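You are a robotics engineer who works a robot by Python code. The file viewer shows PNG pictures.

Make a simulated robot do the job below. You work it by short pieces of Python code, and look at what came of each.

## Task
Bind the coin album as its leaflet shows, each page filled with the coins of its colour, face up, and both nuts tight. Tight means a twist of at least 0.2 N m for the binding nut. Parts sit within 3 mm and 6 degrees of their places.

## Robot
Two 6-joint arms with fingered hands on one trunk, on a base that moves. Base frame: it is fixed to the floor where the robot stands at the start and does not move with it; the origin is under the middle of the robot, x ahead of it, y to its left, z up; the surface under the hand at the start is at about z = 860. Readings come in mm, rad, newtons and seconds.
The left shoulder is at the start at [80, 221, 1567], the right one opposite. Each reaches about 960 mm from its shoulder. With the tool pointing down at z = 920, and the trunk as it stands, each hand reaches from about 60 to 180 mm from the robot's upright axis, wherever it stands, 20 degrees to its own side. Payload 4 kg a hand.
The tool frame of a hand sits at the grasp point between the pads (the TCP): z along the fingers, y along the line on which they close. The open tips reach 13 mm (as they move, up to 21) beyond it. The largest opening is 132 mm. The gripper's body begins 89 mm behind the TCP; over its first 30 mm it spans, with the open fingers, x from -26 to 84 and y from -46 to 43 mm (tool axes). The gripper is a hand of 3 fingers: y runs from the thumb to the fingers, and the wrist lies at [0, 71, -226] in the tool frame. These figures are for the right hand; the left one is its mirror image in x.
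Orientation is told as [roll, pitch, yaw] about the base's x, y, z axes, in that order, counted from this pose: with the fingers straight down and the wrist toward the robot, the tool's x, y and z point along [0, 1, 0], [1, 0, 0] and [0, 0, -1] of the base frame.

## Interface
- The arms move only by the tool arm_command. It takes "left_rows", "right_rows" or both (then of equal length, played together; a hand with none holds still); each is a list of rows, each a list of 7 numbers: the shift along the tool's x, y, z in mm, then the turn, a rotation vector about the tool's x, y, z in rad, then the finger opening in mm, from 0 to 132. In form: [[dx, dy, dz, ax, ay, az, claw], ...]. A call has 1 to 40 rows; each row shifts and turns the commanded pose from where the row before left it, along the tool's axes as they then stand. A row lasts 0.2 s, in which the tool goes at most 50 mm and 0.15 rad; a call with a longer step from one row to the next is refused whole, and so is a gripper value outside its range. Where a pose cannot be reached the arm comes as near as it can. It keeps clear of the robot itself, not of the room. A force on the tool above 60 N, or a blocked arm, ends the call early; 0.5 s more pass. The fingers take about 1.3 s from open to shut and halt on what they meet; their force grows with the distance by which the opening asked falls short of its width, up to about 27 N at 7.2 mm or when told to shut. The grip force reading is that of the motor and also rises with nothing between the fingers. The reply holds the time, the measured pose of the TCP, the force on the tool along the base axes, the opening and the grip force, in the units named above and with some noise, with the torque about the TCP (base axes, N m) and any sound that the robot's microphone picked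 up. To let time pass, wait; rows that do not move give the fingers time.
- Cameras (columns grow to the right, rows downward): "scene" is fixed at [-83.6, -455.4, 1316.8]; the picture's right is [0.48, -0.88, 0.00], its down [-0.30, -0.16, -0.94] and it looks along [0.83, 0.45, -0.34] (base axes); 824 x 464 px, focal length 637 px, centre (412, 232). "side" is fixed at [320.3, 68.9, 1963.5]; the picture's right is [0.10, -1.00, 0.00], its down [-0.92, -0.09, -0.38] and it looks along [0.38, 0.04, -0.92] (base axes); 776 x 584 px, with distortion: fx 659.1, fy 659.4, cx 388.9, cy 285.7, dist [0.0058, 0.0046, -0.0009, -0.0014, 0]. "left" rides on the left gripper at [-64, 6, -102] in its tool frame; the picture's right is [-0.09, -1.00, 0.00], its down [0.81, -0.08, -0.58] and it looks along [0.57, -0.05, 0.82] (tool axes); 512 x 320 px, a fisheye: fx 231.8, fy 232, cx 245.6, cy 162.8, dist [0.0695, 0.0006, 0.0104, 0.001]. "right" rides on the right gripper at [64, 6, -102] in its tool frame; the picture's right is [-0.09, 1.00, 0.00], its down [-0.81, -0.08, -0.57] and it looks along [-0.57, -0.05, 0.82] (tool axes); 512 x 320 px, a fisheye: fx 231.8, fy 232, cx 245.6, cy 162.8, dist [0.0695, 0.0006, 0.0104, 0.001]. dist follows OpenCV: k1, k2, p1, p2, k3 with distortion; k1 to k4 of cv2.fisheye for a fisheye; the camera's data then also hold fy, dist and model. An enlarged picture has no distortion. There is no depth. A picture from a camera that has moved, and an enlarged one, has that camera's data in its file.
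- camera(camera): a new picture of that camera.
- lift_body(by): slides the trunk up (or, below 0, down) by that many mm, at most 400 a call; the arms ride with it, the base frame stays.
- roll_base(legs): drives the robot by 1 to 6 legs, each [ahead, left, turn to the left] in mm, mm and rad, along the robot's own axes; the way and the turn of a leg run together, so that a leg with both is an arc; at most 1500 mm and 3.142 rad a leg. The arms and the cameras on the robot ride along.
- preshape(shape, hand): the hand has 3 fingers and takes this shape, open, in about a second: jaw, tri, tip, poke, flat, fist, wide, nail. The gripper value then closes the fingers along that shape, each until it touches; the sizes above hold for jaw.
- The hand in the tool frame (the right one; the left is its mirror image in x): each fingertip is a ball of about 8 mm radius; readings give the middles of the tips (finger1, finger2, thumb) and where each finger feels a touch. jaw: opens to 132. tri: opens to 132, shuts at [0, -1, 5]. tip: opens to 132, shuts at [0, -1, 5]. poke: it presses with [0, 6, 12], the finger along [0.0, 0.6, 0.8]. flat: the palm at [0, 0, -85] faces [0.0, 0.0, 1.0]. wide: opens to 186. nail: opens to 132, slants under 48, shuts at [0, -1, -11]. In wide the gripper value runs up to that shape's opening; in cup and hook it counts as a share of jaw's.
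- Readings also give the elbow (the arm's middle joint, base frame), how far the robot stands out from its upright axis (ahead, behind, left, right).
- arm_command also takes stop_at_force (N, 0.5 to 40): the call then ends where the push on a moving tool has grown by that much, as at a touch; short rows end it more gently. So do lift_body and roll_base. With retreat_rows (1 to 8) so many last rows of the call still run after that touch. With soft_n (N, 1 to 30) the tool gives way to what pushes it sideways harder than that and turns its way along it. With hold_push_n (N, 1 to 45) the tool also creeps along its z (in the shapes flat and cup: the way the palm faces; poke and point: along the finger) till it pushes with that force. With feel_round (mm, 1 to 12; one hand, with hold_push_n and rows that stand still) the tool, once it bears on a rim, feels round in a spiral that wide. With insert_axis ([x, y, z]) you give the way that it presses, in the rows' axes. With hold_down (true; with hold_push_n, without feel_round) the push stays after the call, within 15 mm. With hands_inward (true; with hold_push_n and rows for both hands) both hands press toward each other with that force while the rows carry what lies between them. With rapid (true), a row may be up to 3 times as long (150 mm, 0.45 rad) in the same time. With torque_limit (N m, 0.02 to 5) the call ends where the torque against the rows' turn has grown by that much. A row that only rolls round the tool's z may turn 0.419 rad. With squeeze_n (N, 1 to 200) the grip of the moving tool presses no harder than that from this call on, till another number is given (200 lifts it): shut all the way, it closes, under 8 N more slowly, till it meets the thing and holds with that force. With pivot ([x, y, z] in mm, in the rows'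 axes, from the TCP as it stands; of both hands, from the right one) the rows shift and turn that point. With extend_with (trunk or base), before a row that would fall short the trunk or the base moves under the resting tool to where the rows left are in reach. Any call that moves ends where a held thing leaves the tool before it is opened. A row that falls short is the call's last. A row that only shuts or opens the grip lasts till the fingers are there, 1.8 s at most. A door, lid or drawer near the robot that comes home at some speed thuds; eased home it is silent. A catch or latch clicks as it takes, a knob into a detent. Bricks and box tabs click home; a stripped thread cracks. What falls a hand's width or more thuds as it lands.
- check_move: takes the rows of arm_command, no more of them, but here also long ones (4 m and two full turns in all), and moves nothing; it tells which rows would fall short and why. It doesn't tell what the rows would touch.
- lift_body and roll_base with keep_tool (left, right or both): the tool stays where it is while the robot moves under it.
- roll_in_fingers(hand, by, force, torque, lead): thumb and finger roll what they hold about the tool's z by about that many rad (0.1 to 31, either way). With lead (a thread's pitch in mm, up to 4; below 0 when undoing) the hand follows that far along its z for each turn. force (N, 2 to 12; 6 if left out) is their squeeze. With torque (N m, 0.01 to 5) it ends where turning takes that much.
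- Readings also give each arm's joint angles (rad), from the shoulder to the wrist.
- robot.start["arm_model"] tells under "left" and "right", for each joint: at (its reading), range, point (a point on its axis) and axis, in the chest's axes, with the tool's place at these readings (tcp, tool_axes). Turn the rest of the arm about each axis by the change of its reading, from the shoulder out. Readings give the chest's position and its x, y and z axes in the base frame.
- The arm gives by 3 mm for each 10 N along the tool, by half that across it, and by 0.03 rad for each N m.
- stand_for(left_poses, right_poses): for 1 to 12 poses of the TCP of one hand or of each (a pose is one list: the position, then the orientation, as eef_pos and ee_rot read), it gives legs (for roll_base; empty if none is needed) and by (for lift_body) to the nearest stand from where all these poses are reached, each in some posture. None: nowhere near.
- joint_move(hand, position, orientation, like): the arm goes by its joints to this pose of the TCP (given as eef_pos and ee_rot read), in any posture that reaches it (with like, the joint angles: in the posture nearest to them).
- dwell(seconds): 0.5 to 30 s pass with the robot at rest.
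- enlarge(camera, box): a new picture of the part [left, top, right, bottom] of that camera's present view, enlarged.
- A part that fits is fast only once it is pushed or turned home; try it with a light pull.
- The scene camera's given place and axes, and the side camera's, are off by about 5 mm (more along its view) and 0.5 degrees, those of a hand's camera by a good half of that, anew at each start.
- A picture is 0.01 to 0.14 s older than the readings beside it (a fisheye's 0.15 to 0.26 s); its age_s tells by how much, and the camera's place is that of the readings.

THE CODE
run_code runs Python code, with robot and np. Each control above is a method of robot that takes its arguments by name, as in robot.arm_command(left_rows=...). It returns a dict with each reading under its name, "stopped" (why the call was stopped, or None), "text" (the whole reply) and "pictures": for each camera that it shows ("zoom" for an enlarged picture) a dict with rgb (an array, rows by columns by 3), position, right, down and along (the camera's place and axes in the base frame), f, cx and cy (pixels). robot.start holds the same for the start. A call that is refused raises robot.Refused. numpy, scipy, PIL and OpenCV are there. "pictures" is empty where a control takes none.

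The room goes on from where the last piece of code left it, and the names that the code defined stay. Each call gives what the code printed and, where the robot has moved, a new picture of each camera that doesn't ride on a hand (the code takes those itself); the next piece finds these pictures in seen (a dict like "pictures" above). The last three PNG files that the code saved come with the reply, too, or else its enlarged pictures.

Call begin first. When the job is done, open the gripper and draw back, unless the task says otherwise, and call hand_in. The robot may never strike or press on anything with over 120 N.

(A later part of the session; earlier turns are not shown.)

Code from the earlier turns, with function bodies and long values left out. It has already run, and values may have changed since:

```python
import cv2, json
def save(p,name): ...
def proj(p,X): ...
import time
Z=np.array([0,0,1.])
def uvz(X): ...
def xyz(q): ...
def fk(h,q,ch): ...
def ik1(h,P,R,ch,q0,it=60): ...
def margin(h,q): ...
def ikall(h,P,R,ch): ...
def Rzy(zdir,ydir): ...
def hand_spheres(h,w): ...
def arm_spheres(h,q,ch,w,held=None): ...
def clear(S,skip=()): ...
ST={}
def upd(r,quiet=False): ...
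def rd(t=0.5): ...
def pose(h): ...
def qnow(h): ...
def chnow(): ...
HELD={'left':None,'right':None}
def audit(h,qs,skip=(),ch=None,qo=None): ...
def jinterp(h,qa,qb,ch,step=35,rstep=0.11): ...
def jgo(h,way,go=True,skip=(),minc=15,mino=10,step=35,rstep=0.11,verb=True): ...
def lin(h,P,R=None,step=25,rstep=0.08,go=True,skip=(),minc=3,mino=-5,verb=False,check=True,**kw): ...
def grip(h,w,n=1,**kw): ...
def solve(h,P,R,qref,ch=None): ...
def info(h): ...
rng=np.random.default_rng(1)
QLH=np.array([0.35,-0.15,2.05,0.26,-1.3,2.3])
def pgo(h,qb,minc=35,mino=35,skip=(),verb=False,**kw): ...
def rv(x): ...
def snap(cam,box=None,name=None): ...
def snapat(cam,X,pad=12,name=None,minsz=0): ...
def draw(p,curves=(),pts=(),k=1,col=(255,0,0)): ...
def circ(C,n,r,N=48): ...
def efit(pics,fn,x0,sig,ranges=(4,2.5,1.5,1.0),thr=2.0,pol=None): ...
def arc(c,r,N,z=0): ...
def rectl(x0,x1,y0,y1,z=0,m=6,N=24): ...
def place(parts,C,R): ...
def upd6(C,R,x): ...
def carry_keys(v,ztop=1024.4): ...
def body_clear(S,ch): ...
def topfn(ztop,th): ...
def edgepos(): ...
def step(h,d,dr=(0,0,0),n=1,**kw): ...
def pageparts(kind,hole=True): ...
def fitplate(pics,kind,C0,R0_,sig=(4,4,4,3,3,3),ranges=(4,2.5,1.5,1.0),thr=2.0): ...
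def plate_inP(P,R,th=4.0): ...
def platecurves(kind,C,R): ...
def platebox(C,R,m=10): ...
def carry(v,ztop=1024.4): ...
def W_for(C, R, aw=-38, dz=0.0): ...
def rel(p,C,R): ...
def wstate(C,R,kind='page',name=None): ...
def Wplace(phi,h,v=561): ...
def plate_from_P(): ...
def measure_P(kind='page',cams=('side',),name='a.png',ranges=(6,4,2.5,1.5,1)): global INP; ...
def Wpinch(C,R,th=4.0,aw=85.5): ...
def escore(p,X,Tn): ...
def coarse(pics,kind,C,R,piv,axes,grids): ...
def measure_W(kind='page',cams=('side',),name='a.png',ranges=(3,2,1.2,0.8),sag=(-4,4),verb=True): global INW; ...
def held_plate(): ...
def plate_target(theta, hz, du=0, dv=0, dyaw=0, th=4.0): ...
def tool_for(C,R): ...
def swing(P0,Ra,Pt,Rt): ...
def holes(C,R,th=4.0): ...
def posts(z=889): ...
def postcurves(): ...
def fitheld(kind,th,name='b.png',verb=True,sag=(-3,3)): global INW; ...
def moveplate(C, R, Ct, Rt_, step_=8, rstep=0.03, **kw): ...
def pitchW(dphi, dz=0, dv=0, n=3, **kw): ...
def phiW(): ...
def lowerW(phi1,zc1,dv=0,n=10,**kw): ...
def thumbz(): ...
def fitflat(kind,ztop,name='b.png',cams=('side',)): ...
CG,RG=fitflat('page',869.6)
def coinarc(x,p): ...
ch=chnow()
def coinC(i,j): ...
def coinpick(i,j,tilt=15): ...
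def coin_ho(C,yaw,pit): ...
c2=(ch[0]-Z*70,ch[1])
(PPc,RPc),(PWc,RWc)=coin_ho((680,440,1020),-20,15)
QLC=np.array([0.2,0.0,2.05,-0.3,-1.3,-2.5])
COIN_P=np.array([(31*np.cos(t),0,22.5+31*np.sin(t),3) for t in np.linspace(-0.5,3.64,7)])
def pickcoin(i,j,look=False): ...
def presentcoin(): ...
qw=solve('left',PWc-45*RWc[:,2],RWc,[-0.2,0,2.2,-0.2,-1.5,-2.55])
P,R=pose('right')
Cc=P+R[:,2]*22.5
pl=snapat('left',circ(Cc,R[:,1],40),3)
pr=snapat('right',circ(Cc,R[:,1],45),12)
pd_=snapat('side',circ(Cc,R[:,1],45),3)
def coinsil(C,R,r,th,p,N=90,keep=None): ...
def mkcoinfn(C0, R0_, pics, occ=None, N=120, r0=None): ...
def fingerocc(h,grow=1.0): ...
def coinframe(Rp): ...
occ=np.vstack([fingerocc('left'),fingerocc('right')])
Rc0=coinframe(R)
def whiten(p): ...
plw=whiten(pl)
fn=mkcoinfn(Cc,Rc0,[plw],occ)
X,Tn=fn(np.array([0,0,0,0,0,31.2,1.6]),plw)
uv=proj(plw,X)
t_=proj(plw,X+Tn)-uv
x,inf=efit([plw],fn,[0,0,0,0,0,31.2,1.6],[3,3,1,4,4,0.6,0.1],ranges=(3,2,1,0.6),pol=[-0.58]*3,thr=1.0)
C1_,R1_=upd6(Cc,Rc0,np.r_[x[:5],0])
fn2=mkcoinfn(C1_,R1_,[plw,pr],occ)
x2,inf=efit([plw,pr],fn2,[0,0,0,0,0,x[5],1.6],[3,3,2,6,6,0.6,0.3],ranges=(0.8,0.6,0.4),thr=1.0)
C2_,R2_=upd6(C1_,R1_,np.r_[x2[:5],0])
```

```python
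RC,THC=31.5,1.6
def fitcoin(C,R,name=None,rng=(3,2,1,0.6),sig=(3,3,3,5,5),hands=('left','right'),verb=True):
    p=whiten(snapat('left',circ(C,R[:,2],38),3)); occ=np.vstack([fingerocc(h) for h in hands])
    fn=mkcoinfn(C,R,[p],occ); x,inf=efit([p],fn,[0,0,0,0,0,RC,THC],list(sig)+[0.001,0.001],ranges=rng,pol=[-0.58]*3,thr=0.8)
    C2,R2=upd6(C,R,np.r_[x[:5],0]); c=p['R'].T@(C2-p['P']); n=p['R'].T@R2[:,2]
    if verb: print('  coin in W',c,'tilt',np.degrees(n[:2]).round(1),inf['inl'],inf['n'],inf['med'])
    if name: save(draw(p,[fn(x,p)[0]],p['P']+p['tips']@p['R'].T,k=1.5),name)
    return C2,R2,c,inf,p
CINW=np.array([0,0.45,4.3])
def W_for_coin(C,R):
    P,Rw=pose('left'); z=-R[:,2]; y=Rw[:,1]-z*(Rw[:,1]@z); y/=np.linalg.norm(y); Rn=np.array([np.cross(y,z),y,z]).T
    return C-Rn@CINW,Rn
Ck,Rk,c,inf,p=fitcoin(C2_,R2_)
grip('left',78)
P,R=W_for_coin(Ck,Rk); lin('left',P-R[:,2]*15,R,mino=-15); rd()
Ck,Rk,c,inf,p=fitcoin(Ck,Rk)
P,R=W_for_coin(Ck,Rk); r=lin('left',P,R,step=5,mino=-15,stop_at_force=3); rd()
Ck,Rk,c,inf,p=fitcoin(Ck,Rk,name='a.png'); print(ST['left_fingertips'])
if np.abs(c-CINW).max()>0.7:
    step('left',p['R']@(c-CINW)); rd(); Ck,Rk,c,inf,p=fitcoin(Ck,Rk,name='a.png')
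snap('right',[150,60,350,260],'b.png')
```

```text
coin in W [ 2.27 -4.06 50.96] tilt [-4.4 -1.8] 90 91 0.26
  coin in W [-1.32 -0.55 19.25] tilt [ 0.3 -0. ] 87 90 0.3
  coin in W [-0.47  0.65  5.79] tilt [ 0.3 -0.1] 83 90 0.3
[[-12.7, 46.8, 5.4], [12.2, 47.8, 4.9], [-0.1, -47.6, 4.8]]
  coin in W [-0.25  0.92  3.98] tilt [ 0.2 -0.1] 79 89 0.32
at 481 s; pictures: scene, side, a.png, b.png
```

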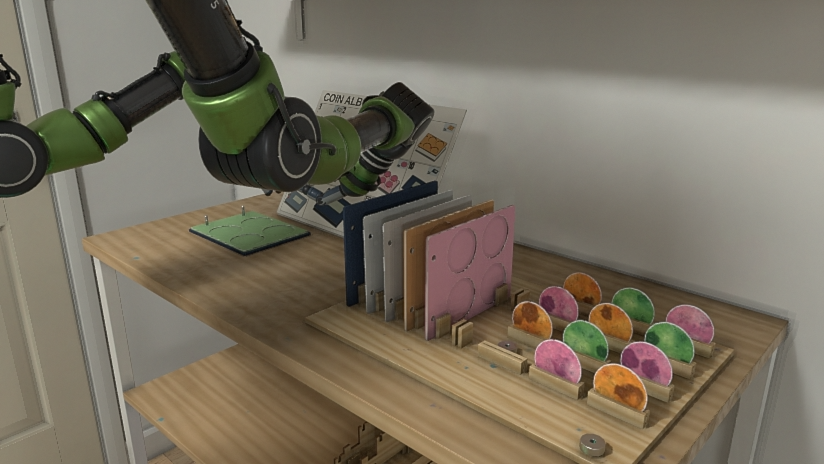

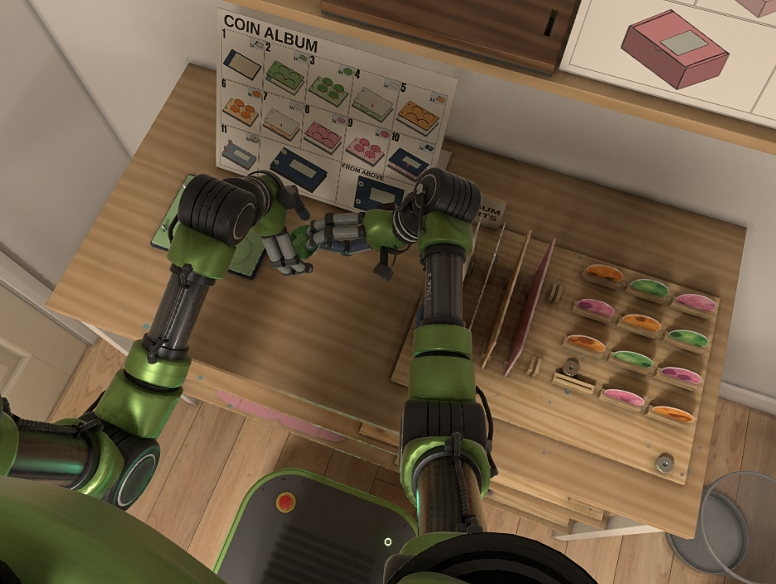

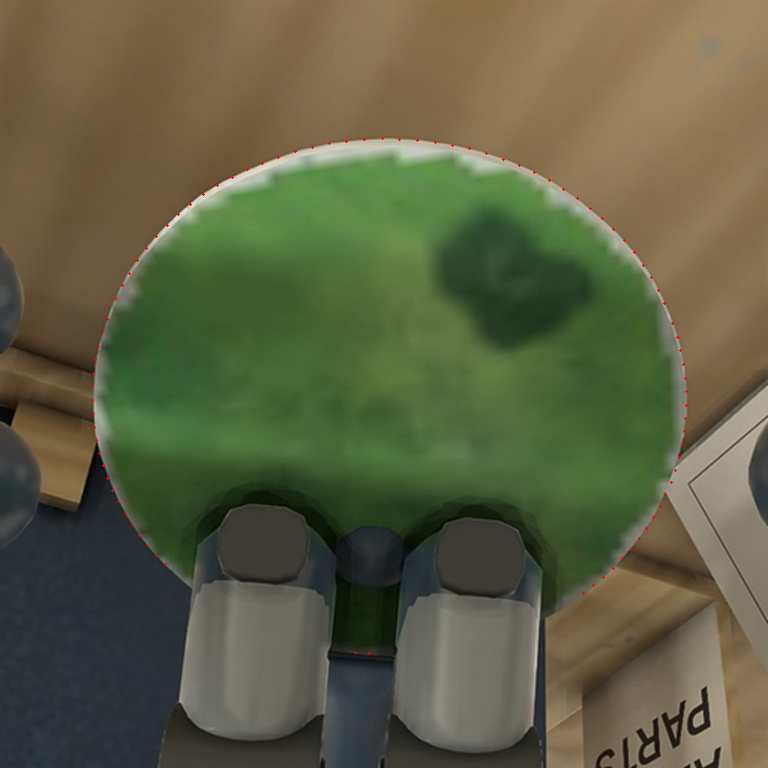

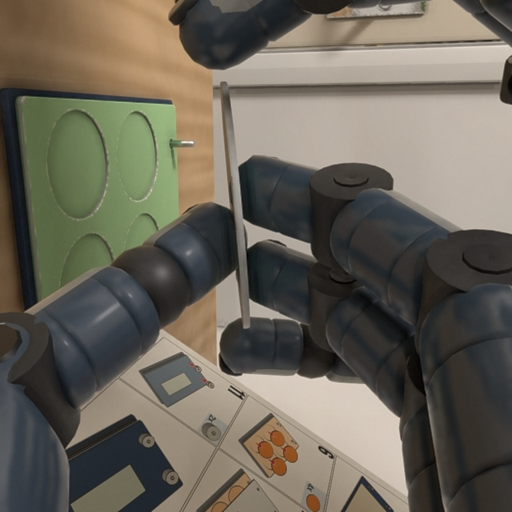

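```python
grip('left',67); grip('left',54,n=3,squeeze_n=4); rd(); info('left'); print(ST['left_fingertips']); info('right')
Ck,Rk,c,inf,p=fitcoin(Ck,Rk,name='a.png'); snap('right',[150,40,350,240],'b.png')
```

```text
left uvz [ 688.46  439.16 1020.  ] z [ 0.08 -0.32 -0.94] y [-0.94 -0.33  0.03] q [-0.1  -0.04  2.06 -0.04 -1.28 -2.58] w 57.6 gf 3.8 F [-0.6, 0.12, -0.08] [('left_touch', [[-10.8, 30.8, 5.3], [10.0, 31.5, 4.9], [-0.7, -31.1, 4.1]])]
[[-12.0, 37.5, 4.6], [12.8, 37.0, 4.6], [0.2, -38.0, 3.9]]
right uvz [ 694.06  418.4  1022.3 ] z [-0.33  0.91 -0.26] y [-0.08  0.25  0.97] q [-0.29  0.41  1.22 -2.53  1.66  1.56] w 0.2 gf 13.7 F [0.31, -0.36, -0.07] [('right_touch', [[12.1, -0.3, 3.6], [-12.1, -0.1, 3.9], [0.1, -1.1, 4.7]])]
  coin in W [-0.14  0.76  4.03] tilt [-0.4  0.5] 64 75 0.35
at 484 s; pictures: scene, side, a.png, b.png
```

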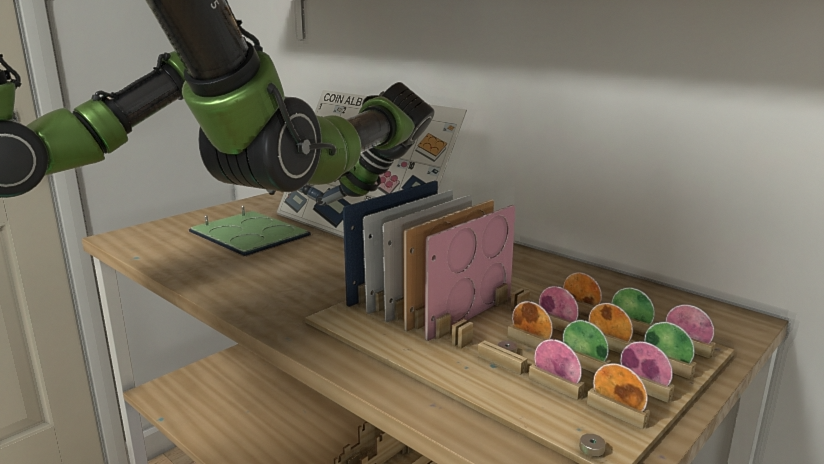

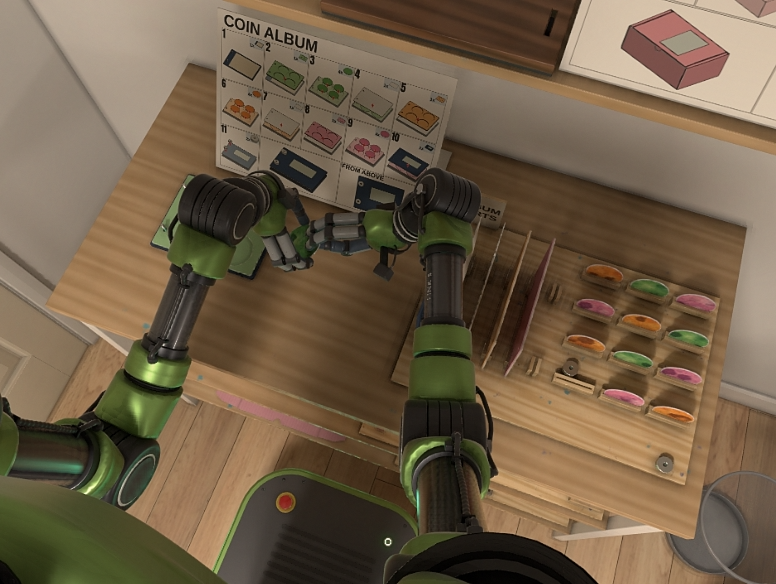

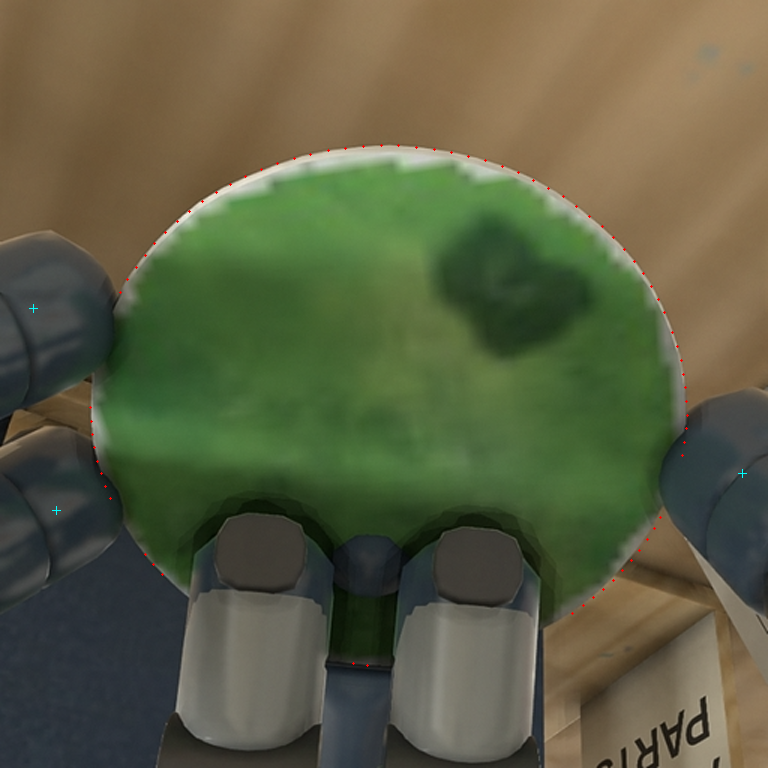

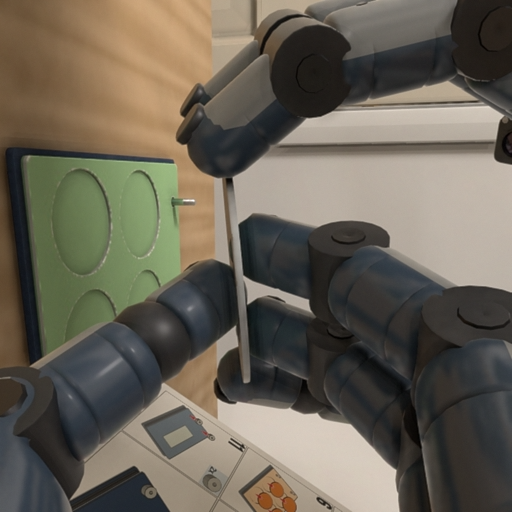

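```python
def release_P():
    grip('right',16); rd(); assert ST['left_gripper_force']>2.5,'left lost it'
    P,R=pose('right'); step('right',-R[:,2]*30,n=3); HELD['right']=None
    P,R=pose('right'); lin('right',P-R[:,2]*40+Z*40,mino=-30)
release_P(); rd(); info('left')
Ck,Rk,c,inf,p=fitcoin(Ck,Rk,hands=('left',)); KIN=(c,p['R'].T@Rk)
RDOWN=Rzy([0,0,-1],[-1,-0.8,0])
POCK=[(-27,38),(-27,-38),(51,38),(51,-38)]
def coin_now():
    P,R=pose('left'); return P+R@KIN[0],R@KIN[1]
def lookplace(PG,k,name=None,verb=True):
    # one picture: the held coin and the page under it
    global KIN
    Cp,Rp=PG; Ck,Rk=coin_now()
    p=snap('left',[95,10,415,310]); occ=fingerocc('left',2.0)
    pw=whiten(p); fn=mkcoinfn(Ck,Rk,[pw],occ); x,inf=efit([pw],fn,[0,0,0,0,0,RC,THC],[1,1,0.5,1,1,0.001,0.001],ranges=(1.2,0.8,0.6),pol=[-0.58]*3,thr=0.8)
    Ck,Rk=upd6(Ck,Rk,np.r_[x[:5],0]); KIN=(p['R'].T@(Ck-p['P']),p['R'].T@Rk)
    def mask(X):
        d=X-p['position']; L=np.linalg.norm(d,axis=1); d=d/L[:,None]; m=np.zeros(len(X),bool)
        for s in occ:
            w=s[:3]-p['position']; m|=np.linalg.norm(w-(d@w)[:,None]*d,axis=1)<s[3]
        t=((Ck-p['position'])@Rk[:,2])/(d@Rk[:,2]); m|=np.linalg.norm(p['position']+d*t[:,None]-Ck,axis=1)<RC+1.8
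        return m
    p['mask']=mask
    C2,R2,x,inf2=fitplate([p],'page',Cp,Rp,sig=(2,2,0.7,0.3,0.3,1),ranges=(2.5,1.5,1.0,0.7))
    K=C2+R2@np.array([*POCK[k],0]); d=K-Ck
    if verb: print('  pocket-coin',uvz(d),'coin in W',KIN[0],'tilt',np.degrees(uvz(Rk[:,2])[:2]).round(1),'inl',inf['inl'],inf['n'],inf2['inl'],'page dx',x[:3])
    if name:
        X=place(pageparts('page'),C2,R2)[0]; save(draw(p,[X[~mask(X)],fn(np.array([*np.zeros(5),RC,THC]),pw)[0][::3]],k=1.7),name)
    return d,(C2,R2),Ck,Rk
PG=(CG,RG)
def overpocket(PG,k,h=30):
    K=PG[0]+PG[1]@np.array([*POCK[k],0]); P=K+Z*h-RDOWN@KIN[0]
    lin('left',P+Z*45,RDOWN,step=30,rstep=0.09,skip=('album','posts')); lin('left',P,RDOWN,step=15,skip=('album','posts')); rd()
overpocket(PG,0); d,PG2,Ck,Rk=lookplace(PG,0,'a.png'); info('left')
```

```text
left uvz [ 687.66  439.47 1019.  ] z [ 0.08 -0.31 -0.95] y [-0.94 -0.33  0.03] q [-0.1  -0.04  2.06 -0.04 -1.29 -2.58] w 57.6 gf 4.0 F [-0.01, 0.21, -0.41] [('left_touch', [[-10.4, 30.2, 4.7], [9.5, 31.3, 5.9], [0.1, -30.7, 3.9]])]
  coin in W [-0.04  0.66  4.23] tilt [-0.7  0.1] 100 107 0.25
  pocket-coin [  0.88   1.47 -31.54] coin in W [0.01 0.78 4.19] tilt [-0.6  0.6] inl 97 100 140 page dx [-0.52  0.02 -1.16]
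left uvz [769.23 670.06 903.8 ] z [-0.  0. -1.] y [-0.78 -0.62 -0.  ] q [ 0.23  0.23  1.43 -0.33 -1.03 -2.61] w 57.6 gf 3.7 F [0.34, -0.16, 0.44] [('left_touch', [[-9.5, 31.5, 4.8], [10.4, 30.9, 5.5], [-0.2, -31.4, 4.0]])]
at 494 s; pictures: scene, side, a.png
```

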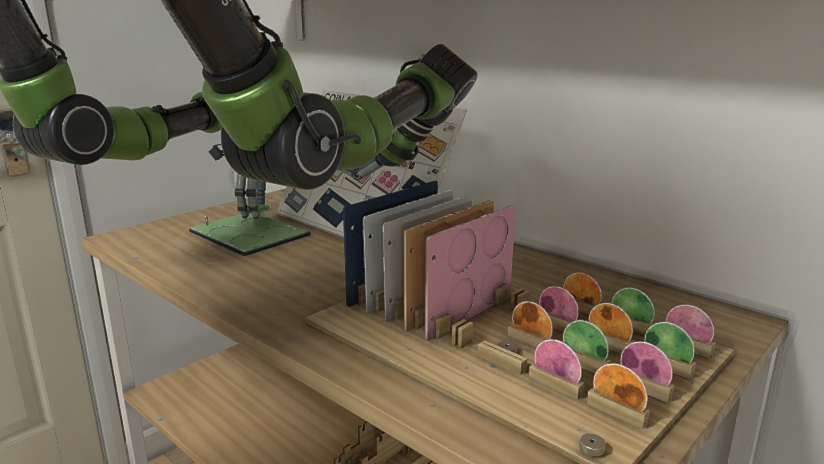

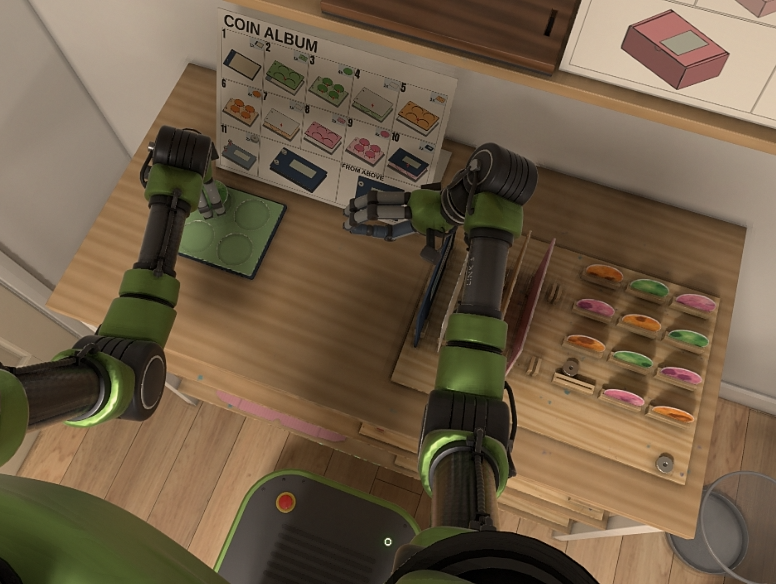

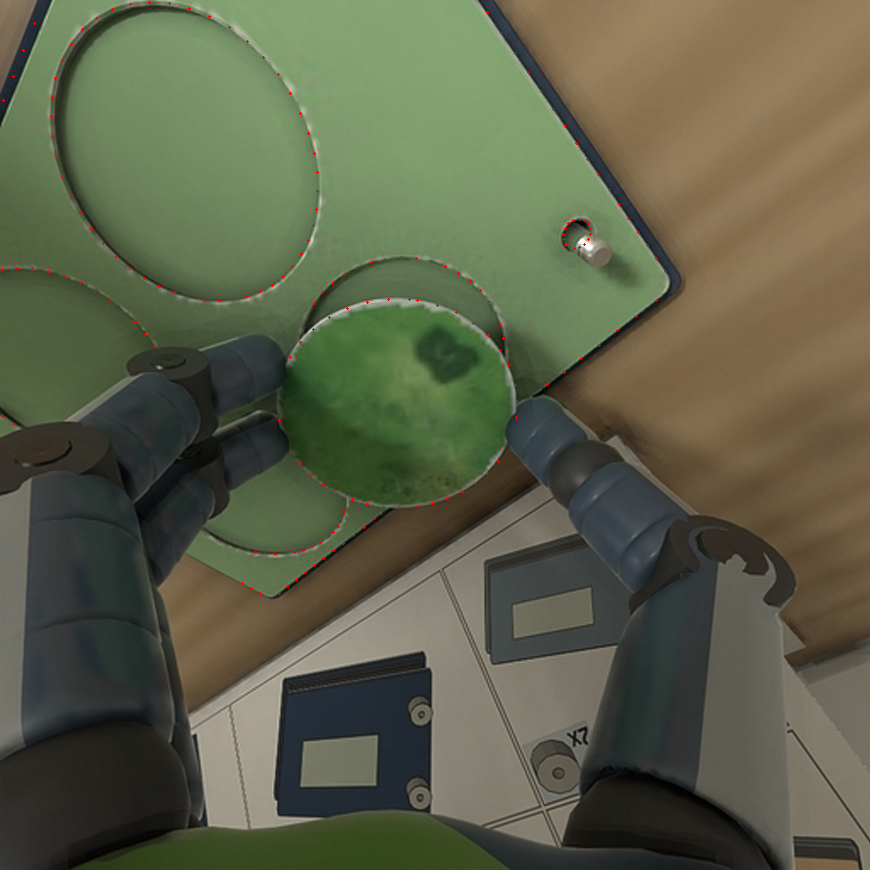

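```python
def servo_coin(PG,k,d,hrel=9.8,tol=0.4,name='a.png'):
    step('left',d+Z*(hrel+3),n=3,stop_at_force=3); rd(); d,PG2,Ck,Rk=lookplace(PG,k)
    for i in range(6):
        r=step('left',(d+Z*hrel)*np.array([1,1,1])*(1.0 if i==0 else 0.8),n=1,stop_at_force=3); rd(); d,PG2,Ck,Rk=lookplace(PG2,k,name)
        if np.linalg.norm(d[:2])<tol and abs(d[2]+hrel)<0.7: break
    return d,PG2
d,PG2=servo_coin(PG2,0,d); info('left')
grip('left',68,n=2); rd(); snap('left',[150,60,350,260],'b.png')
step('left',Z*35,n=3); rd(); snap('left',[130,0,370,240],'c.png')
```

```text
pocket-coin [  0.69  -0.05 -13.69] coin in W [0.11 0.76 4.37] tilt [-0.7  0.5] inl 99 101 125 page dx [-0.14 -0.11  0.07]
STOPPED: stopped in row 1 (left hand): the force on the tool changed by as much as was asked; the commanded pose now lies on the row's line, as far along as the tool got
  pocket-coin [  0.16   0.07 -11.24] coin in W [0.06 0.82 4.18] tilt [-0.6  0.4] inl 100 101 122 page dx [ 0.97  1.39 -0.31]
  pocket-coin [  0.42  -0.17 -11.32] coin in W [-0.01  0.8   4.01] tilt [-0.5  0.5] inl 99 100 120 page dx [ 0.12  0.08 -0.08]
  pocket-coin [  0.45  -0.2  -11.32] coin in W [-0.04  0.82  3.92] tilt [-0.5  0.5] inl 99 100 119 page dx [-0.02  0.09 -0.06]
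  pocket-coin [  0.45  -0.19 -11.34] coin in W [-0.05  0.87  3.86] tilt [-0.5  0.6] inl 98 99 119 page dx [0.   0.13 0.03]
  pocket-coin [  0.37  -0.19 -11.25] coin in W [-0.05  0.97  3.82] tilt [-0.5  0.6] inl 98 99 118 page dx [-0.02  0.07  0.09]
  pocket-coin [  0.35  -0.22 -11.39] coin in W [-0.07  1.15  3.74] tilt [-0.5  0.6] inl 97 98 120 page dx [-1.42 -1.5   0.33]
left uvz [769.46 673.63 883.7 ] z [-0.01  0.   -1.  ] y [-0.78 -0.62  0.  ] q [ 0.23  0.24  1.34 -0.34 -0.97 -2.59] w 57.8 gf 4.1 F [-2.31, 1.37, 10.28] [('left_touch', [[-10.1, 34.4, 10.0], [12.0, 35.8, 12.1], [0.4, -35.2, 9.0]])]
at 507 s; pictures: scene, side, a.png, b.png, c.png
```

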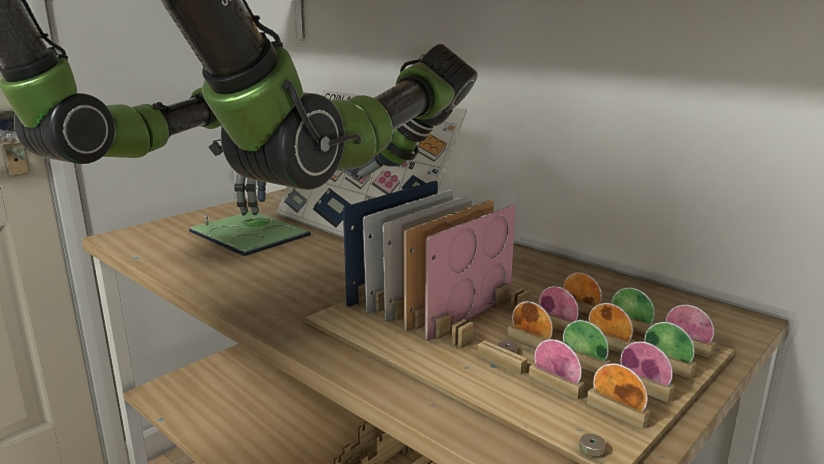

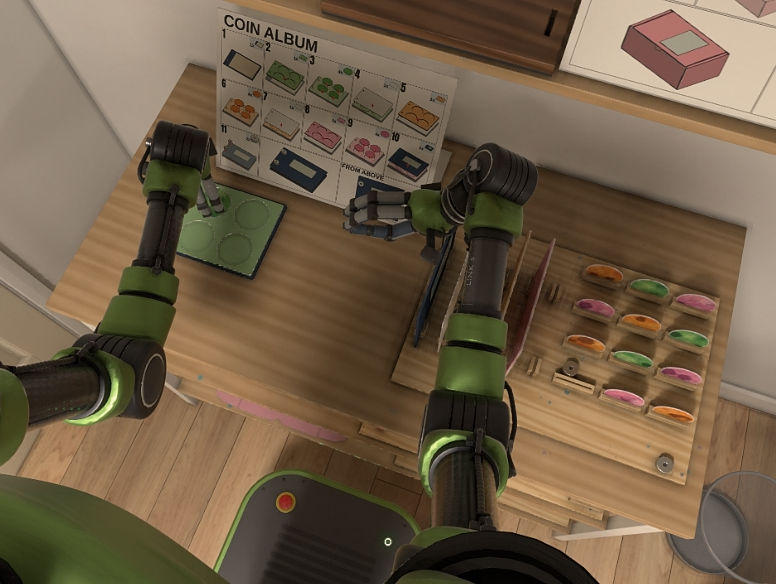

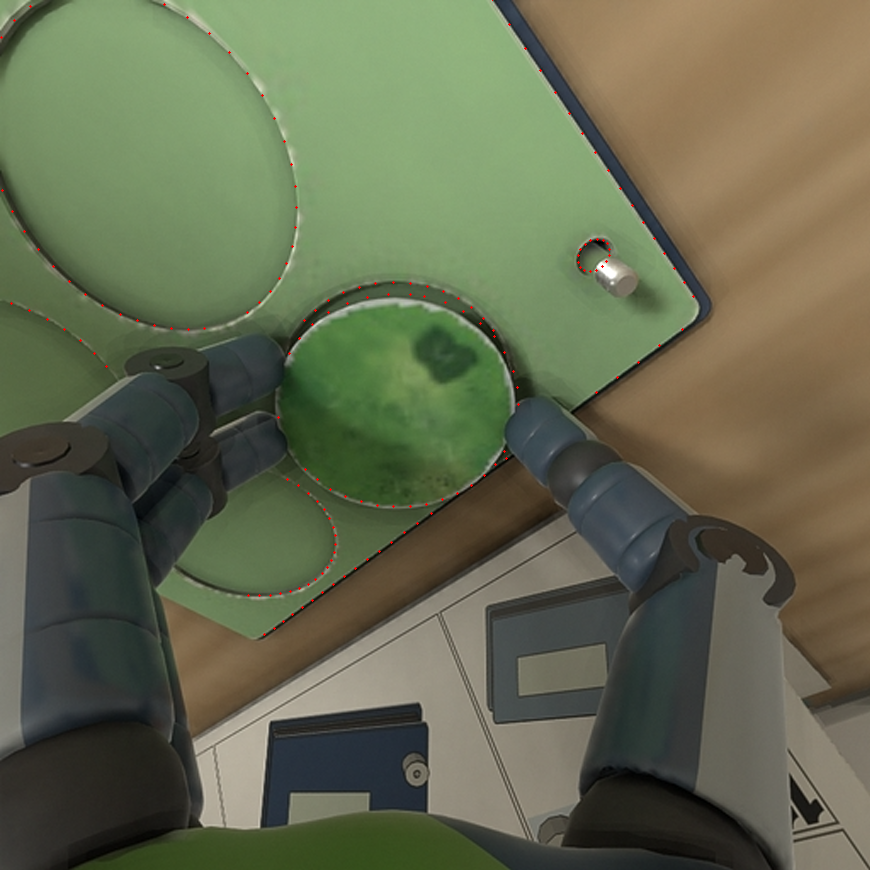

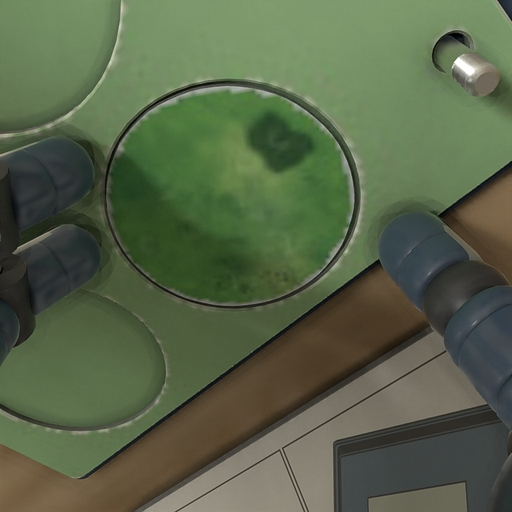

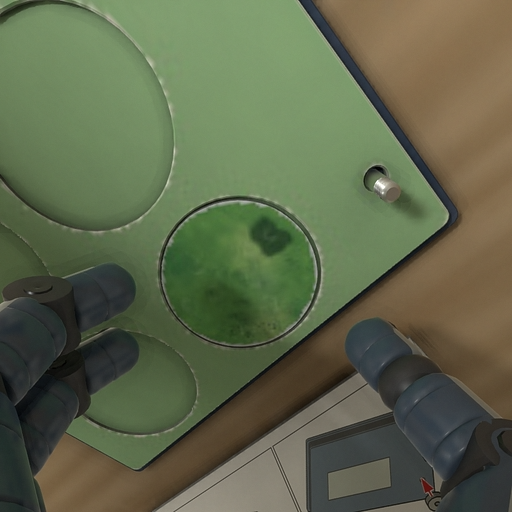

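```python
FILLED=[0]
_pp=pageparts
def pageparts(kind,hole=True):
    if kind=='pageopen': return rectl(-100,100,-77.5,77.5,N=60)+[arc((-88,s*45),3.7,12) for s in (1,-1)]+[arc(POCK[k],32.6,64) for k in range(4) if k not in FILLED]
    if kind=='cover': return rectl(-103.5,103.5,-80.6,80.6,N=40)+[arc((-88,s*45),3.7,20) for s in (1,-1)]+(rectl(*LABEL,m=2,N=24) if LABEL else [])
    return _pp(kind)
LABEL=None
import inspect
def lookplace(PG,k,name=None,verb=True):
    global KIN
    Cp,Rp=PG; Ck,Rk=coin_now()
    p=snap('left',[95,10,415,310]); occ=fingerocc('left',2.0)
    pw=whiten(p); fn=mkcoinfn(Ck,Rk,[pw],occ); x,inf=efit([pw],fn,[0,0,0,0,0,RC,THC],[1,1,0.5,1,1,0.001,0.001],ranges=(1.2,0.8,0.6),pol=[-0.58]*3,thr=0.8)
    cur=fn(x,pw)[0][::3]; Ck,Rk=upd6(Ck,Rk,np.r_[x[:5],0]); KIN=(p['R'].T@(Ck-p['P']),p['R'].T@Rk)
    def mask(X):
        d=X-p['position']; L=np.linalg.norm(d,axis=1); d=d/L[:,None]; m=np.zeros(len(X),bool)
        for s in occ:
            w=s[:3]-p['position']; m|=np.linalg.norm(w-(d@w)[:,None]*d,axis=1)<s[3]
        t=((Ck-p['position'])@Rk[:,2])/(d@Rk[:,2]); m|=np.linalg.norm(p['position']+d*t[:,None]-Ck,axis=1)<RC+1.8
        return m
    p['mask']=mask
    C2,R2,x,inf2=fitplate([p],'pageopen',Cp,Rp,sig=(2,2,0.7,0.2,0.2,0.7),ranges=(2.5,1.5,1.0,0.7))
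    K=C2+R2@np.array([*POCK[k],0]); d=K-Ck
    if verb: print('  pocket-coin',uvz(d),'coin in W',KIN[0],'inl',inf['inl'],inf['n'],inf2['inl'],inf2['med'],'page dx',x[:3])
    if name:
        X=place(pageparts('pageopen'),C2,R2)[0]; save(draw(p,[X[~mask(X)],cur],k=1.5),name)
    return d,(C2,R2),Ck,Rk
def servo_coin(PG,k,d,hrel=12.0,tol=0.4,name='a.png'):
    step('left',d+Z*(hrel+2.5),n=3,stop_at_force=2.5); rd(); d,PG2,Ck,Rk=lookplace(PG,k)
    for i in range(6):
        e=d+Z*hrel
        if i>0 and abs(e[2])<0.6: e[2]=0
        r=step('left',e*(1.0 if i==0 else 0.8),n=1,stop_at_force=2.5); rd()
        if ST['left_mean force'][2]>1.2: step('left',Z*1.0); rd()
        d,PG2,Ck,Rk=lookplace(PG,k,name)
        if np.linalg.norm(d[:2])<tol and abs(d[2]+hrel)<0.9: return d,True
    return d,np.linalg.norm(d[:2])<0.7
def takecoin():
    global KIN
    grip('left',78)
    qw=solve('left',PWc-45*RWc[:,2],RWc,[-0.2,0,2.2,-0.2,-1.5,-2.55]); pgo('left',qw,mino=15,step=45); rd()
    P,R=pose('right'); Q=R@rv([0.05,0,0]); C=P+R@np.array([0,-1.0,21]); Rk=coinframe(Q)
    Ck,Rk,c,inf,p=fitcoin(C,Rk,rng=(4,3,2,1,0.6)); assert inf['inl']>0.7*inf['n']
    P,R=W_for_coin(Ck,Rk); lin('left',P-R[:,2]*10,R,mino=-15); rd()
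    Ck,Rk,c,inf,p=fitcoin(Ck,Rk); assert inf['inl']>0.7*inf['n']
    P,R=W_for_coin(Ck,Rk); lin('left',P,R,step=5,mino=-15,stop_at_force=3); rd()
    for i in range(4):
        Ck,Rk,c,inf,p=fitcoin(Ck,Rk); assert inf['inl']>0.7*inf['n']
        if np.abs(c-CINW).max()<0.7: break
        step('left',p['R']@(c-CINW)*0.9); rd()
    assert np.abs(c-CINW).max()<1.1
    grip('left',67); grip('left',54,n=3,squeeze_n=4); rd()
    t=ST.get('left_touch',[None]); print('  W touch',t,ST['left_width'],ST['left_gripper_force'])
    assert all(x is not None and abs(x[2]-4.5)<3 for x in t) and ST['left_gripper_force']>3
    release_P(); rd()
    Ck,Rk,c,inf,p=fitcoin(Ck,Rk,hands=('left',)); KIN=(c,p['R'].T@Rk); assert inf['inl']>0.7*inf['n'] and abs(c[2]-4.3)<2.5
def putcoin(k):
    overpocket(PG,k); d,PG2,Ck,Rk=lookplace(PG,k); d,ok=servo_coin(PG,k,d); assert ok
    grip('left',68,n=2); rd(); FILLED.append(k)
    step('left',Z*35,n=3); rd(); p=snap('left',[150,20,350,220]); 
    P,R=pose('left'); lin('left',P+Z*70,skip=('album','posts'))
    return p['rgb']
def coincycle(ij,k):
    t0=time.time(); pickcoin(*ij); presentcoin(); takecoin(); im=putcoin(k); print('done',ij,k,time.time()-t0); return im
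P,R=pose('left'); lin('left',P+Z*70,skip=('album','posts'))
save(coincycle((1,1),1),'b.png')
```

```text
right uvz [ 719.19 -135.25  922.4 ] z [ 0.    0.26 -0.97] y [-1. -0. -0.] q [ 0.61  0.26  1.41 -2.54  1.23 -0.59] w 0.0 gf 13.8 F [-0.38, 0.29, 0.06] [('right_touch', [[12.0, 2.0, 5.1], [-10.8, 2.0, 5.4], [0.1, -0.8, 2.9]])]
jgo right 37 {'room': (14.5, 'shelf', 0), 'other': (125.1, (21, 24)), 'body': 108.2, 'margin': 0.31, 'minJ6': 1.43}
  coin in W [ 0.81 -4.1  51.84] tilt [-3.2 -3.4] 89 90 0.19
  coin in W [-1.08 -0.   14.91] tilt [0.  0.1] 87 90 0.22
  coin in W [-0.38  0.12  3.87] tilt [-0.2 -0.2] 85 89 0.23
  W touch [[-9.4, 30.9, 5.4], [10.3, 30.3, 4.9], [-0.7, -30.3, 4.0]] 58.5 3.8
  coin in W [-0.08  0.45  3.4 ] tilt [-0.2 -0.2] 102 105 0.18
  pocket-coin [  1.13   1.42 -32.28] coin in W [-0.05  0.61  3.22] inl 97 98 286 0.24 page dx [-0.82  0.73 -1.13]
  pocket-coin [ -0.11  -0.42 -14.77] coin in W [-0.06  0.6   3.18] inl 97 97 276 0.29 page dx [-0.51  1.11 -1.07]
  pocket-coin [ -0.13   0.75 -11.72] coin in W [-0.07  0.6   3.12] inl 97 97 275 0.28 page dx [-0.55  1.04 -1.38]
  pocket-coin [  0.17   0.17 -11.74] coin in W [-0.03  0.6   3.2 ] inl 97 97 273 0.28 page dx [-0.77 -0.16 -1.74]
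done (1, 1) 1 58.50824975967407
at 556 s; pictures: scene, side, a.png, b.png
```

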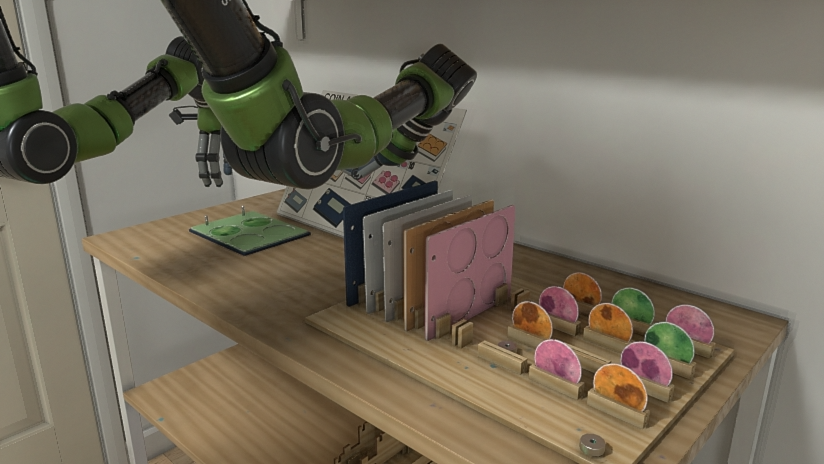

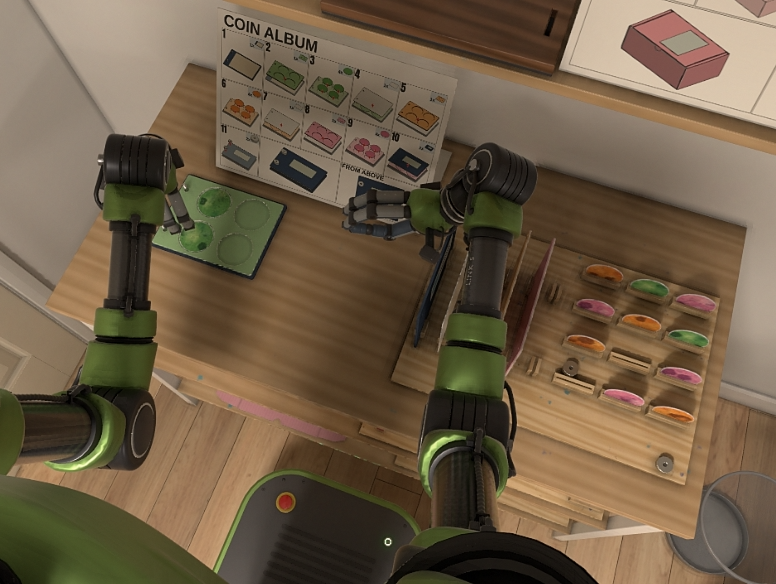

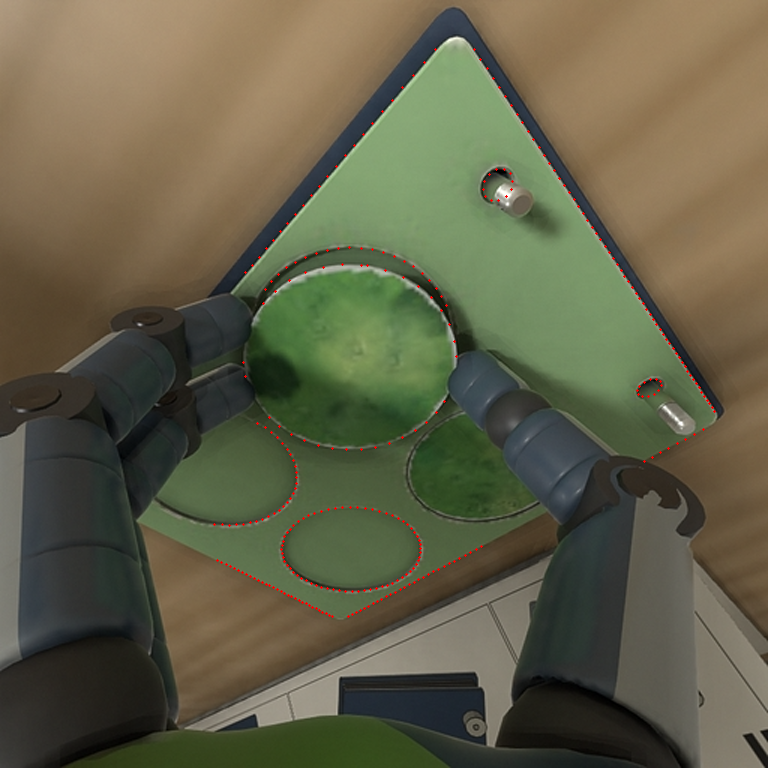

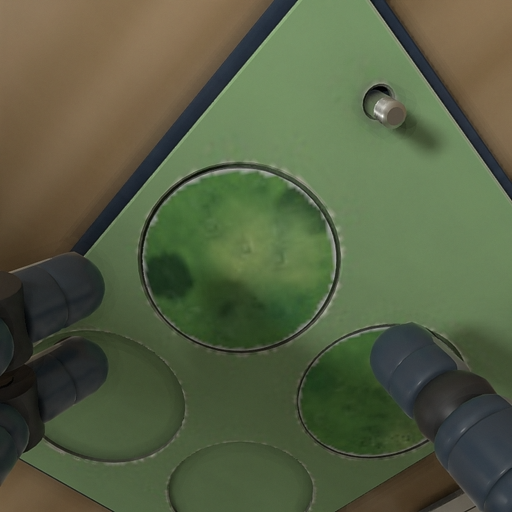

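```python
PG=(PG[0]+PG[1]@np.array([-0.6,0.3,-1.2]),PG[1])
ch=chnow(); qho=solve('right',PPc,RPc,[-0.25,0.4,1.3,-2.53,1.7,1.55])
VIA=[np.array([0.45,0.1,1.98,-2.55,1.45,-0.3]),np.array([-0.1,0.2,1.85,-2.55,1.65,1.1])]
HELD['right']=COIN_P
for ij in [(0,1),(2,0),(3,0),(3,2),(2,2)]:
    P,R=coinpick(*ij); q=solve('right',P+Z*84,R,[0.55,0.3,1.4,-2.55,1.2,-0.5]); w=[q]+VIA+[qho]
    print(ij,[audit('right',jinterp('right',a,b,ch))['room'] for a,b in zip(w[:-1],w[1:])])
HELD['right']=None
def pickcoin(i,j,look=False):
    P,R=coinpick(i,j); grip('right',16)
    q=solve('right',P+Z*70,R,[0.55,0.3,1.4,-2.55,1.2,-0.5])
    jgo('right',(VIA[::-1] if qnow('right')[0]<0.1 else [])+[q],minc=15,step=45,rstep=0.14,verb=False)
    lin('right',P+Z*24,R,skip=('coins',)); 
    p0,_=pose('right'); r=step('right',P-p0,n=4,stop_at_force=3); assert not r['stopped']
    grip('right',0,n=2,squeeze_n=14); rd(); print('  P at',uvz(pose('right')[0]-P),ST.get('right_touch'))
    assert ST['right_gripper_force']>8 and sum(t is not None for t in ST.get('right_touch',[]))==3
    r=step('right',Z*24,n=4,stop_at_force=6); assert not r['stopped']
    step('right',Z*60,n=3); HELD['right']=COIN_P
def presentcoin():
    jgo('right',VIA+[solve('right',PPc,RPc,qho)],minc=15,step=40,rstep=0.13,verb=False); rd()
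im1=coincycle((2,2),2); im2=coincycle((3,1),3); save(np.hstack([im1,im2]),'b.png')
```

```text
(0, 1) [(20.8, 'coins', 21), (-3.0, 'pages', 19), (30.2, 'pages', 1)]
(2, 0) [(20.0, 'coins', 21), (-3.0, 'pages', 19), (30.2, 'pages', 1)]
(3, 0) [(15.7, 'coins', 21), (-3.0, 'pages', 19), (30.2, 'pages', 1)]
(3, 2) [(12.2, 'coins', 21), (-3.0, 'pages', 19), (30.2, 'pages', 1)]
(2, 2) [(14.5, 'coins', 21), (-3.0, 'pages', 19), (30.2, 'pages', 1)]
Traceback (most recent call last):
  File "code72", line 22, in <module>
    im1=coincycle((2,2),2); im2=coincycle((3,1),3); save(np.hstack([im1,im2]),'b.png')
  File "code71", line 65, in coincycle
    t0=time.time(); pickcoin(*ij); presentcoin(); takecoin(); im=putcoin(k); print('done',ij,k,time.time()-t0); return im
                    ~~~~~~~~^^^^^
  File "code72", line 13, in pickcoin
    jgo('right',(VIA[::-1] if qnow('right')[0]<0.1 else [])+[q],minc=15,step=45,rstep=0.14,verb=False)
    ~~~^^^^^^^^^^^^^^^^^^^^^^^^^^^^^^^^^^^^^^^^^^^^^^^^^^^^^^^^^^^^^^^^^^^^^^^^^^^^^^^^^^^^^^^^^^^^^^^
AssertionError: {'room': (13.5, 'pages', 6), 'other': (230.4, (10, 3)), 'body': 108.3, 'margin': 0.18, 'minJ6': 1.27}
at 556 s; pictures: scene, side
```

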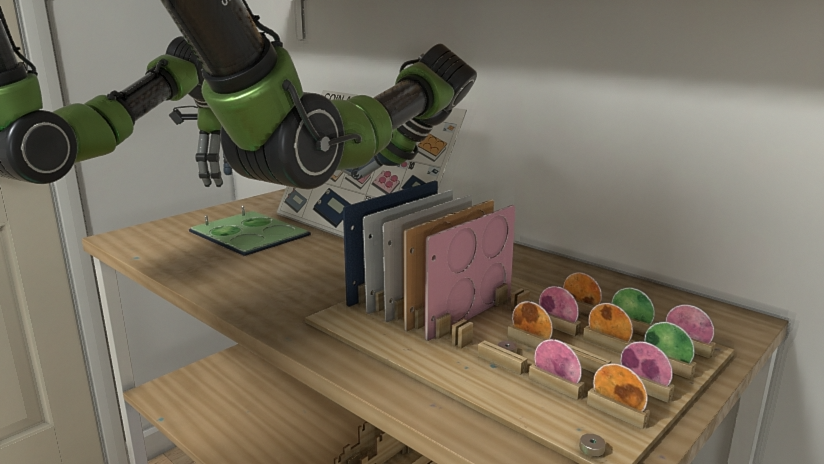

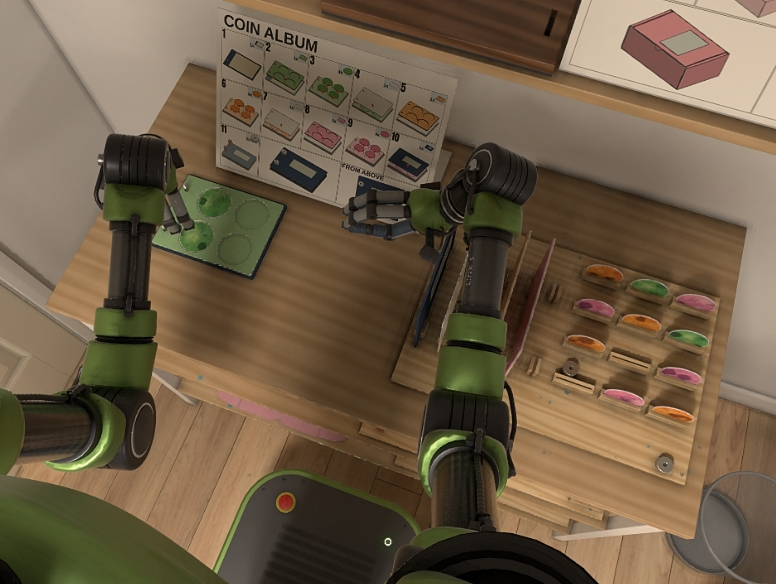

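```python
qst=[solve('right',coinpick(*ij)[0]+Z*84,coinpick(*ij)[1],[0.55,0.3,1.4,-2.55,1.2,-0.5]) for ij in [(0,1),(1,0),(3,0),(3,2)]]
def segclear(a,b,n=9): return min(clear(arm_spheres('right',a+(b-a)*t,ch,16,COIN_P))[0] for t in np.linspace(0.1,0.9,n))
def score(v):
    if min(margin('right',x).min() for x in v)<0.15: return -1e9
    return min(min(segclear(q,v[0],6) for q in qst),segclear(v[0],v[1],12),segclear(v[1],qho,7)+8,*[clear(arm_spheres('right',x,ch,16,COIN_P))[0] for x in v])
best=[np.array([0.55,0.25,1.98,-2.5,1.5,-0.1]),np.array([-0.1,0.25,1.95,-2.45,1.65,1.3])]; bs=score(best); t0=time.time()
while time.time()-t0<40:
    c=[x+rng.normal(size=6)*0.05*np.array([1,1,1,1,1,3]) for x in best]; s=score(c)
    if s>bs: best,bs=c,s
    if bs>42: break
VIA=best; print(bs,VIA,[uvz(fk('right',x,ch)[0]) for x in VIA])
```

```text
42.4 [array([ 0.96,  0.32,  2.19, -2.3 ,  1.66,  1.56]), array([-0.05,  0.31,  1.85, -2.3 ,  1.71,  0.37])] [array([ 683.44, -152.51, 1344.33]), array([ 667.37,  273.42, 1155.63])]
at 556 s; pictures: none, as the robot has not moved
```

```python
def score2(v):
    L=np.linalg.norm(v[0]-qst[0])+np.linalg.norm(v[1]-v[0])+np.linalg.norm(qho-v[1]); return min(score(v),38)-8*L
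best=[x.copy() for x in VIA]; bs=score2(best); t0=time.time()
while time.time()-t0<40:
    c=[x+rng.normal(size=6)*0.04*np.array([1,1,1,1,1,3]) for x in best]; s=score2(c)
    if s>bs: best,bs=c,s
VIA=best; print(score(VIA),VIA,[uvz(fk('right',x,ch)[0]) for x in VIA])
assert score(VIA)>30
im1=coincycle((2,2),2); im2=coincycle((3,1),3); save(np.hstack([im1,im2]),'b.png')
```

```text
38.0 [array([ 0.8 ,  0.37,  2.12, -2.35,  1.67,  0.31]), array([-0.04,  0.36,  1.67, -2.5 ,  1.7 ,  1.2 ])] [array([ 680.55, -123.08, 1246.95]), array([ 733.39,  291.22, 1142.43])]
  P at [-0.82 -0.42  0.87] [[11.7, 0.7, 5.1], [-10.4, 0.7, 4.5], [0.1, -1.6, 3.1]]
  coin in W [ 1.82 -0.38 48.26] tilt [-3.9  2.9] 89 90 0.3
  coin in W [-0.56  1.94 15.36] tilt [-0.6 -0.4] 80 90 0.31
  coin in W [-0.72 -0.54  4.08] tilt [ 0.1 -0.8] 74 90 0.38
  coin in W [0.06 0.29 4.78] tilt [ 0.2 -1. ] 76 90 0.42
  W touch [[-9.9, 30.9, 3.7], [9.8, 30.1, 3.8], [0.5, -30.7, 4.5]] 57.9 4.2
  coin in W [0.35 0.59 4.06] tilt [-0.4 -3. ] 94 110 0.3
  pocket-coin [  0.43   2.47 -29.35] coin in W [0.35 0.69 4.13] inl 98 98 133 0.18 page dx [ 0.48  0.47 -0.02]
  pocket-coin [ -0.21   0.02 -14.32] coin in W [0.33 0.67 4.09] inl 99 99 126 0.19 page dx [0.36 0.03 0.02]
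  pocket-coin [  0.87   0.36 -12.13] coin in W [0.46 0.62 4.33] inl 98 99 131 0.2 page dx [-0.44  1.09  0.09]
  pocket-coin [ -0.03  -0.08 -12.3 ] coin in W [0.37 0.65 4.17] inl 100 100 127 0.19 page dx [0.42 0.72 0.22]
done (2, 2) 2 61.74916195869446
  P at [-0.25  1.14 -0.73] [[12.4, 0.0, 5.5], [-11.0, 0.4, 4.8], [0.5, -2.4, 2.9]]
  coin in W [ 1.23  1.5  53.5 ] tilt [-5.9 -1.8] 86 90 0.23
  coin in W [-0.28  1.25 15.15] tilt [-0.7 -0. ] 85 90 0.28
  coin in W [-1.06 -0.38  4.68] tilt [-0.4 -0. ] 82 90 0.29
  coin in W [0.03 0.45 4.44] tilt [-0.6 -0. ] 83 91 0.31
  W touch [[-8.7, 30.9, 5.3], [10.3, 31.1, 4.8], [0.6, -31.2, 5.4]] 57.7 4.1
  coin in W [0.2  0.72 4.8 ] tilt [-0.7 -0.2] 95 106 0.3
  pocket-coin [  0.94   1.05 -29.95] coin in W [0.19 0.89 4.84] inl 94 99 111 0.21 page dx [-0.17  1.02  0.05]
  pocket-coin [  0.12   0.57 -13.99] coin in W [0.26 0.85 5.05] inl 97 98 115 0.18 page dx [-0.11  0.87  0.71]
  pocket-coin [  0.34  -0.87 -12.36] coin in W [0.22 0.85 4.92] inl 97 98 113 0.2 page dx [ 0.71  0.81 -0.46]
  pocket-coin [ -0.01  -0.34 -11.7 ] coin in W [0.34 0.85 5.19] inl 97 98 112 0.21 page dx [0.92 0.35 0.6 ]
done (3, 1) 3 59.30196928977966
at 655 s; pictures: scene, side, a.png, b.png
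```

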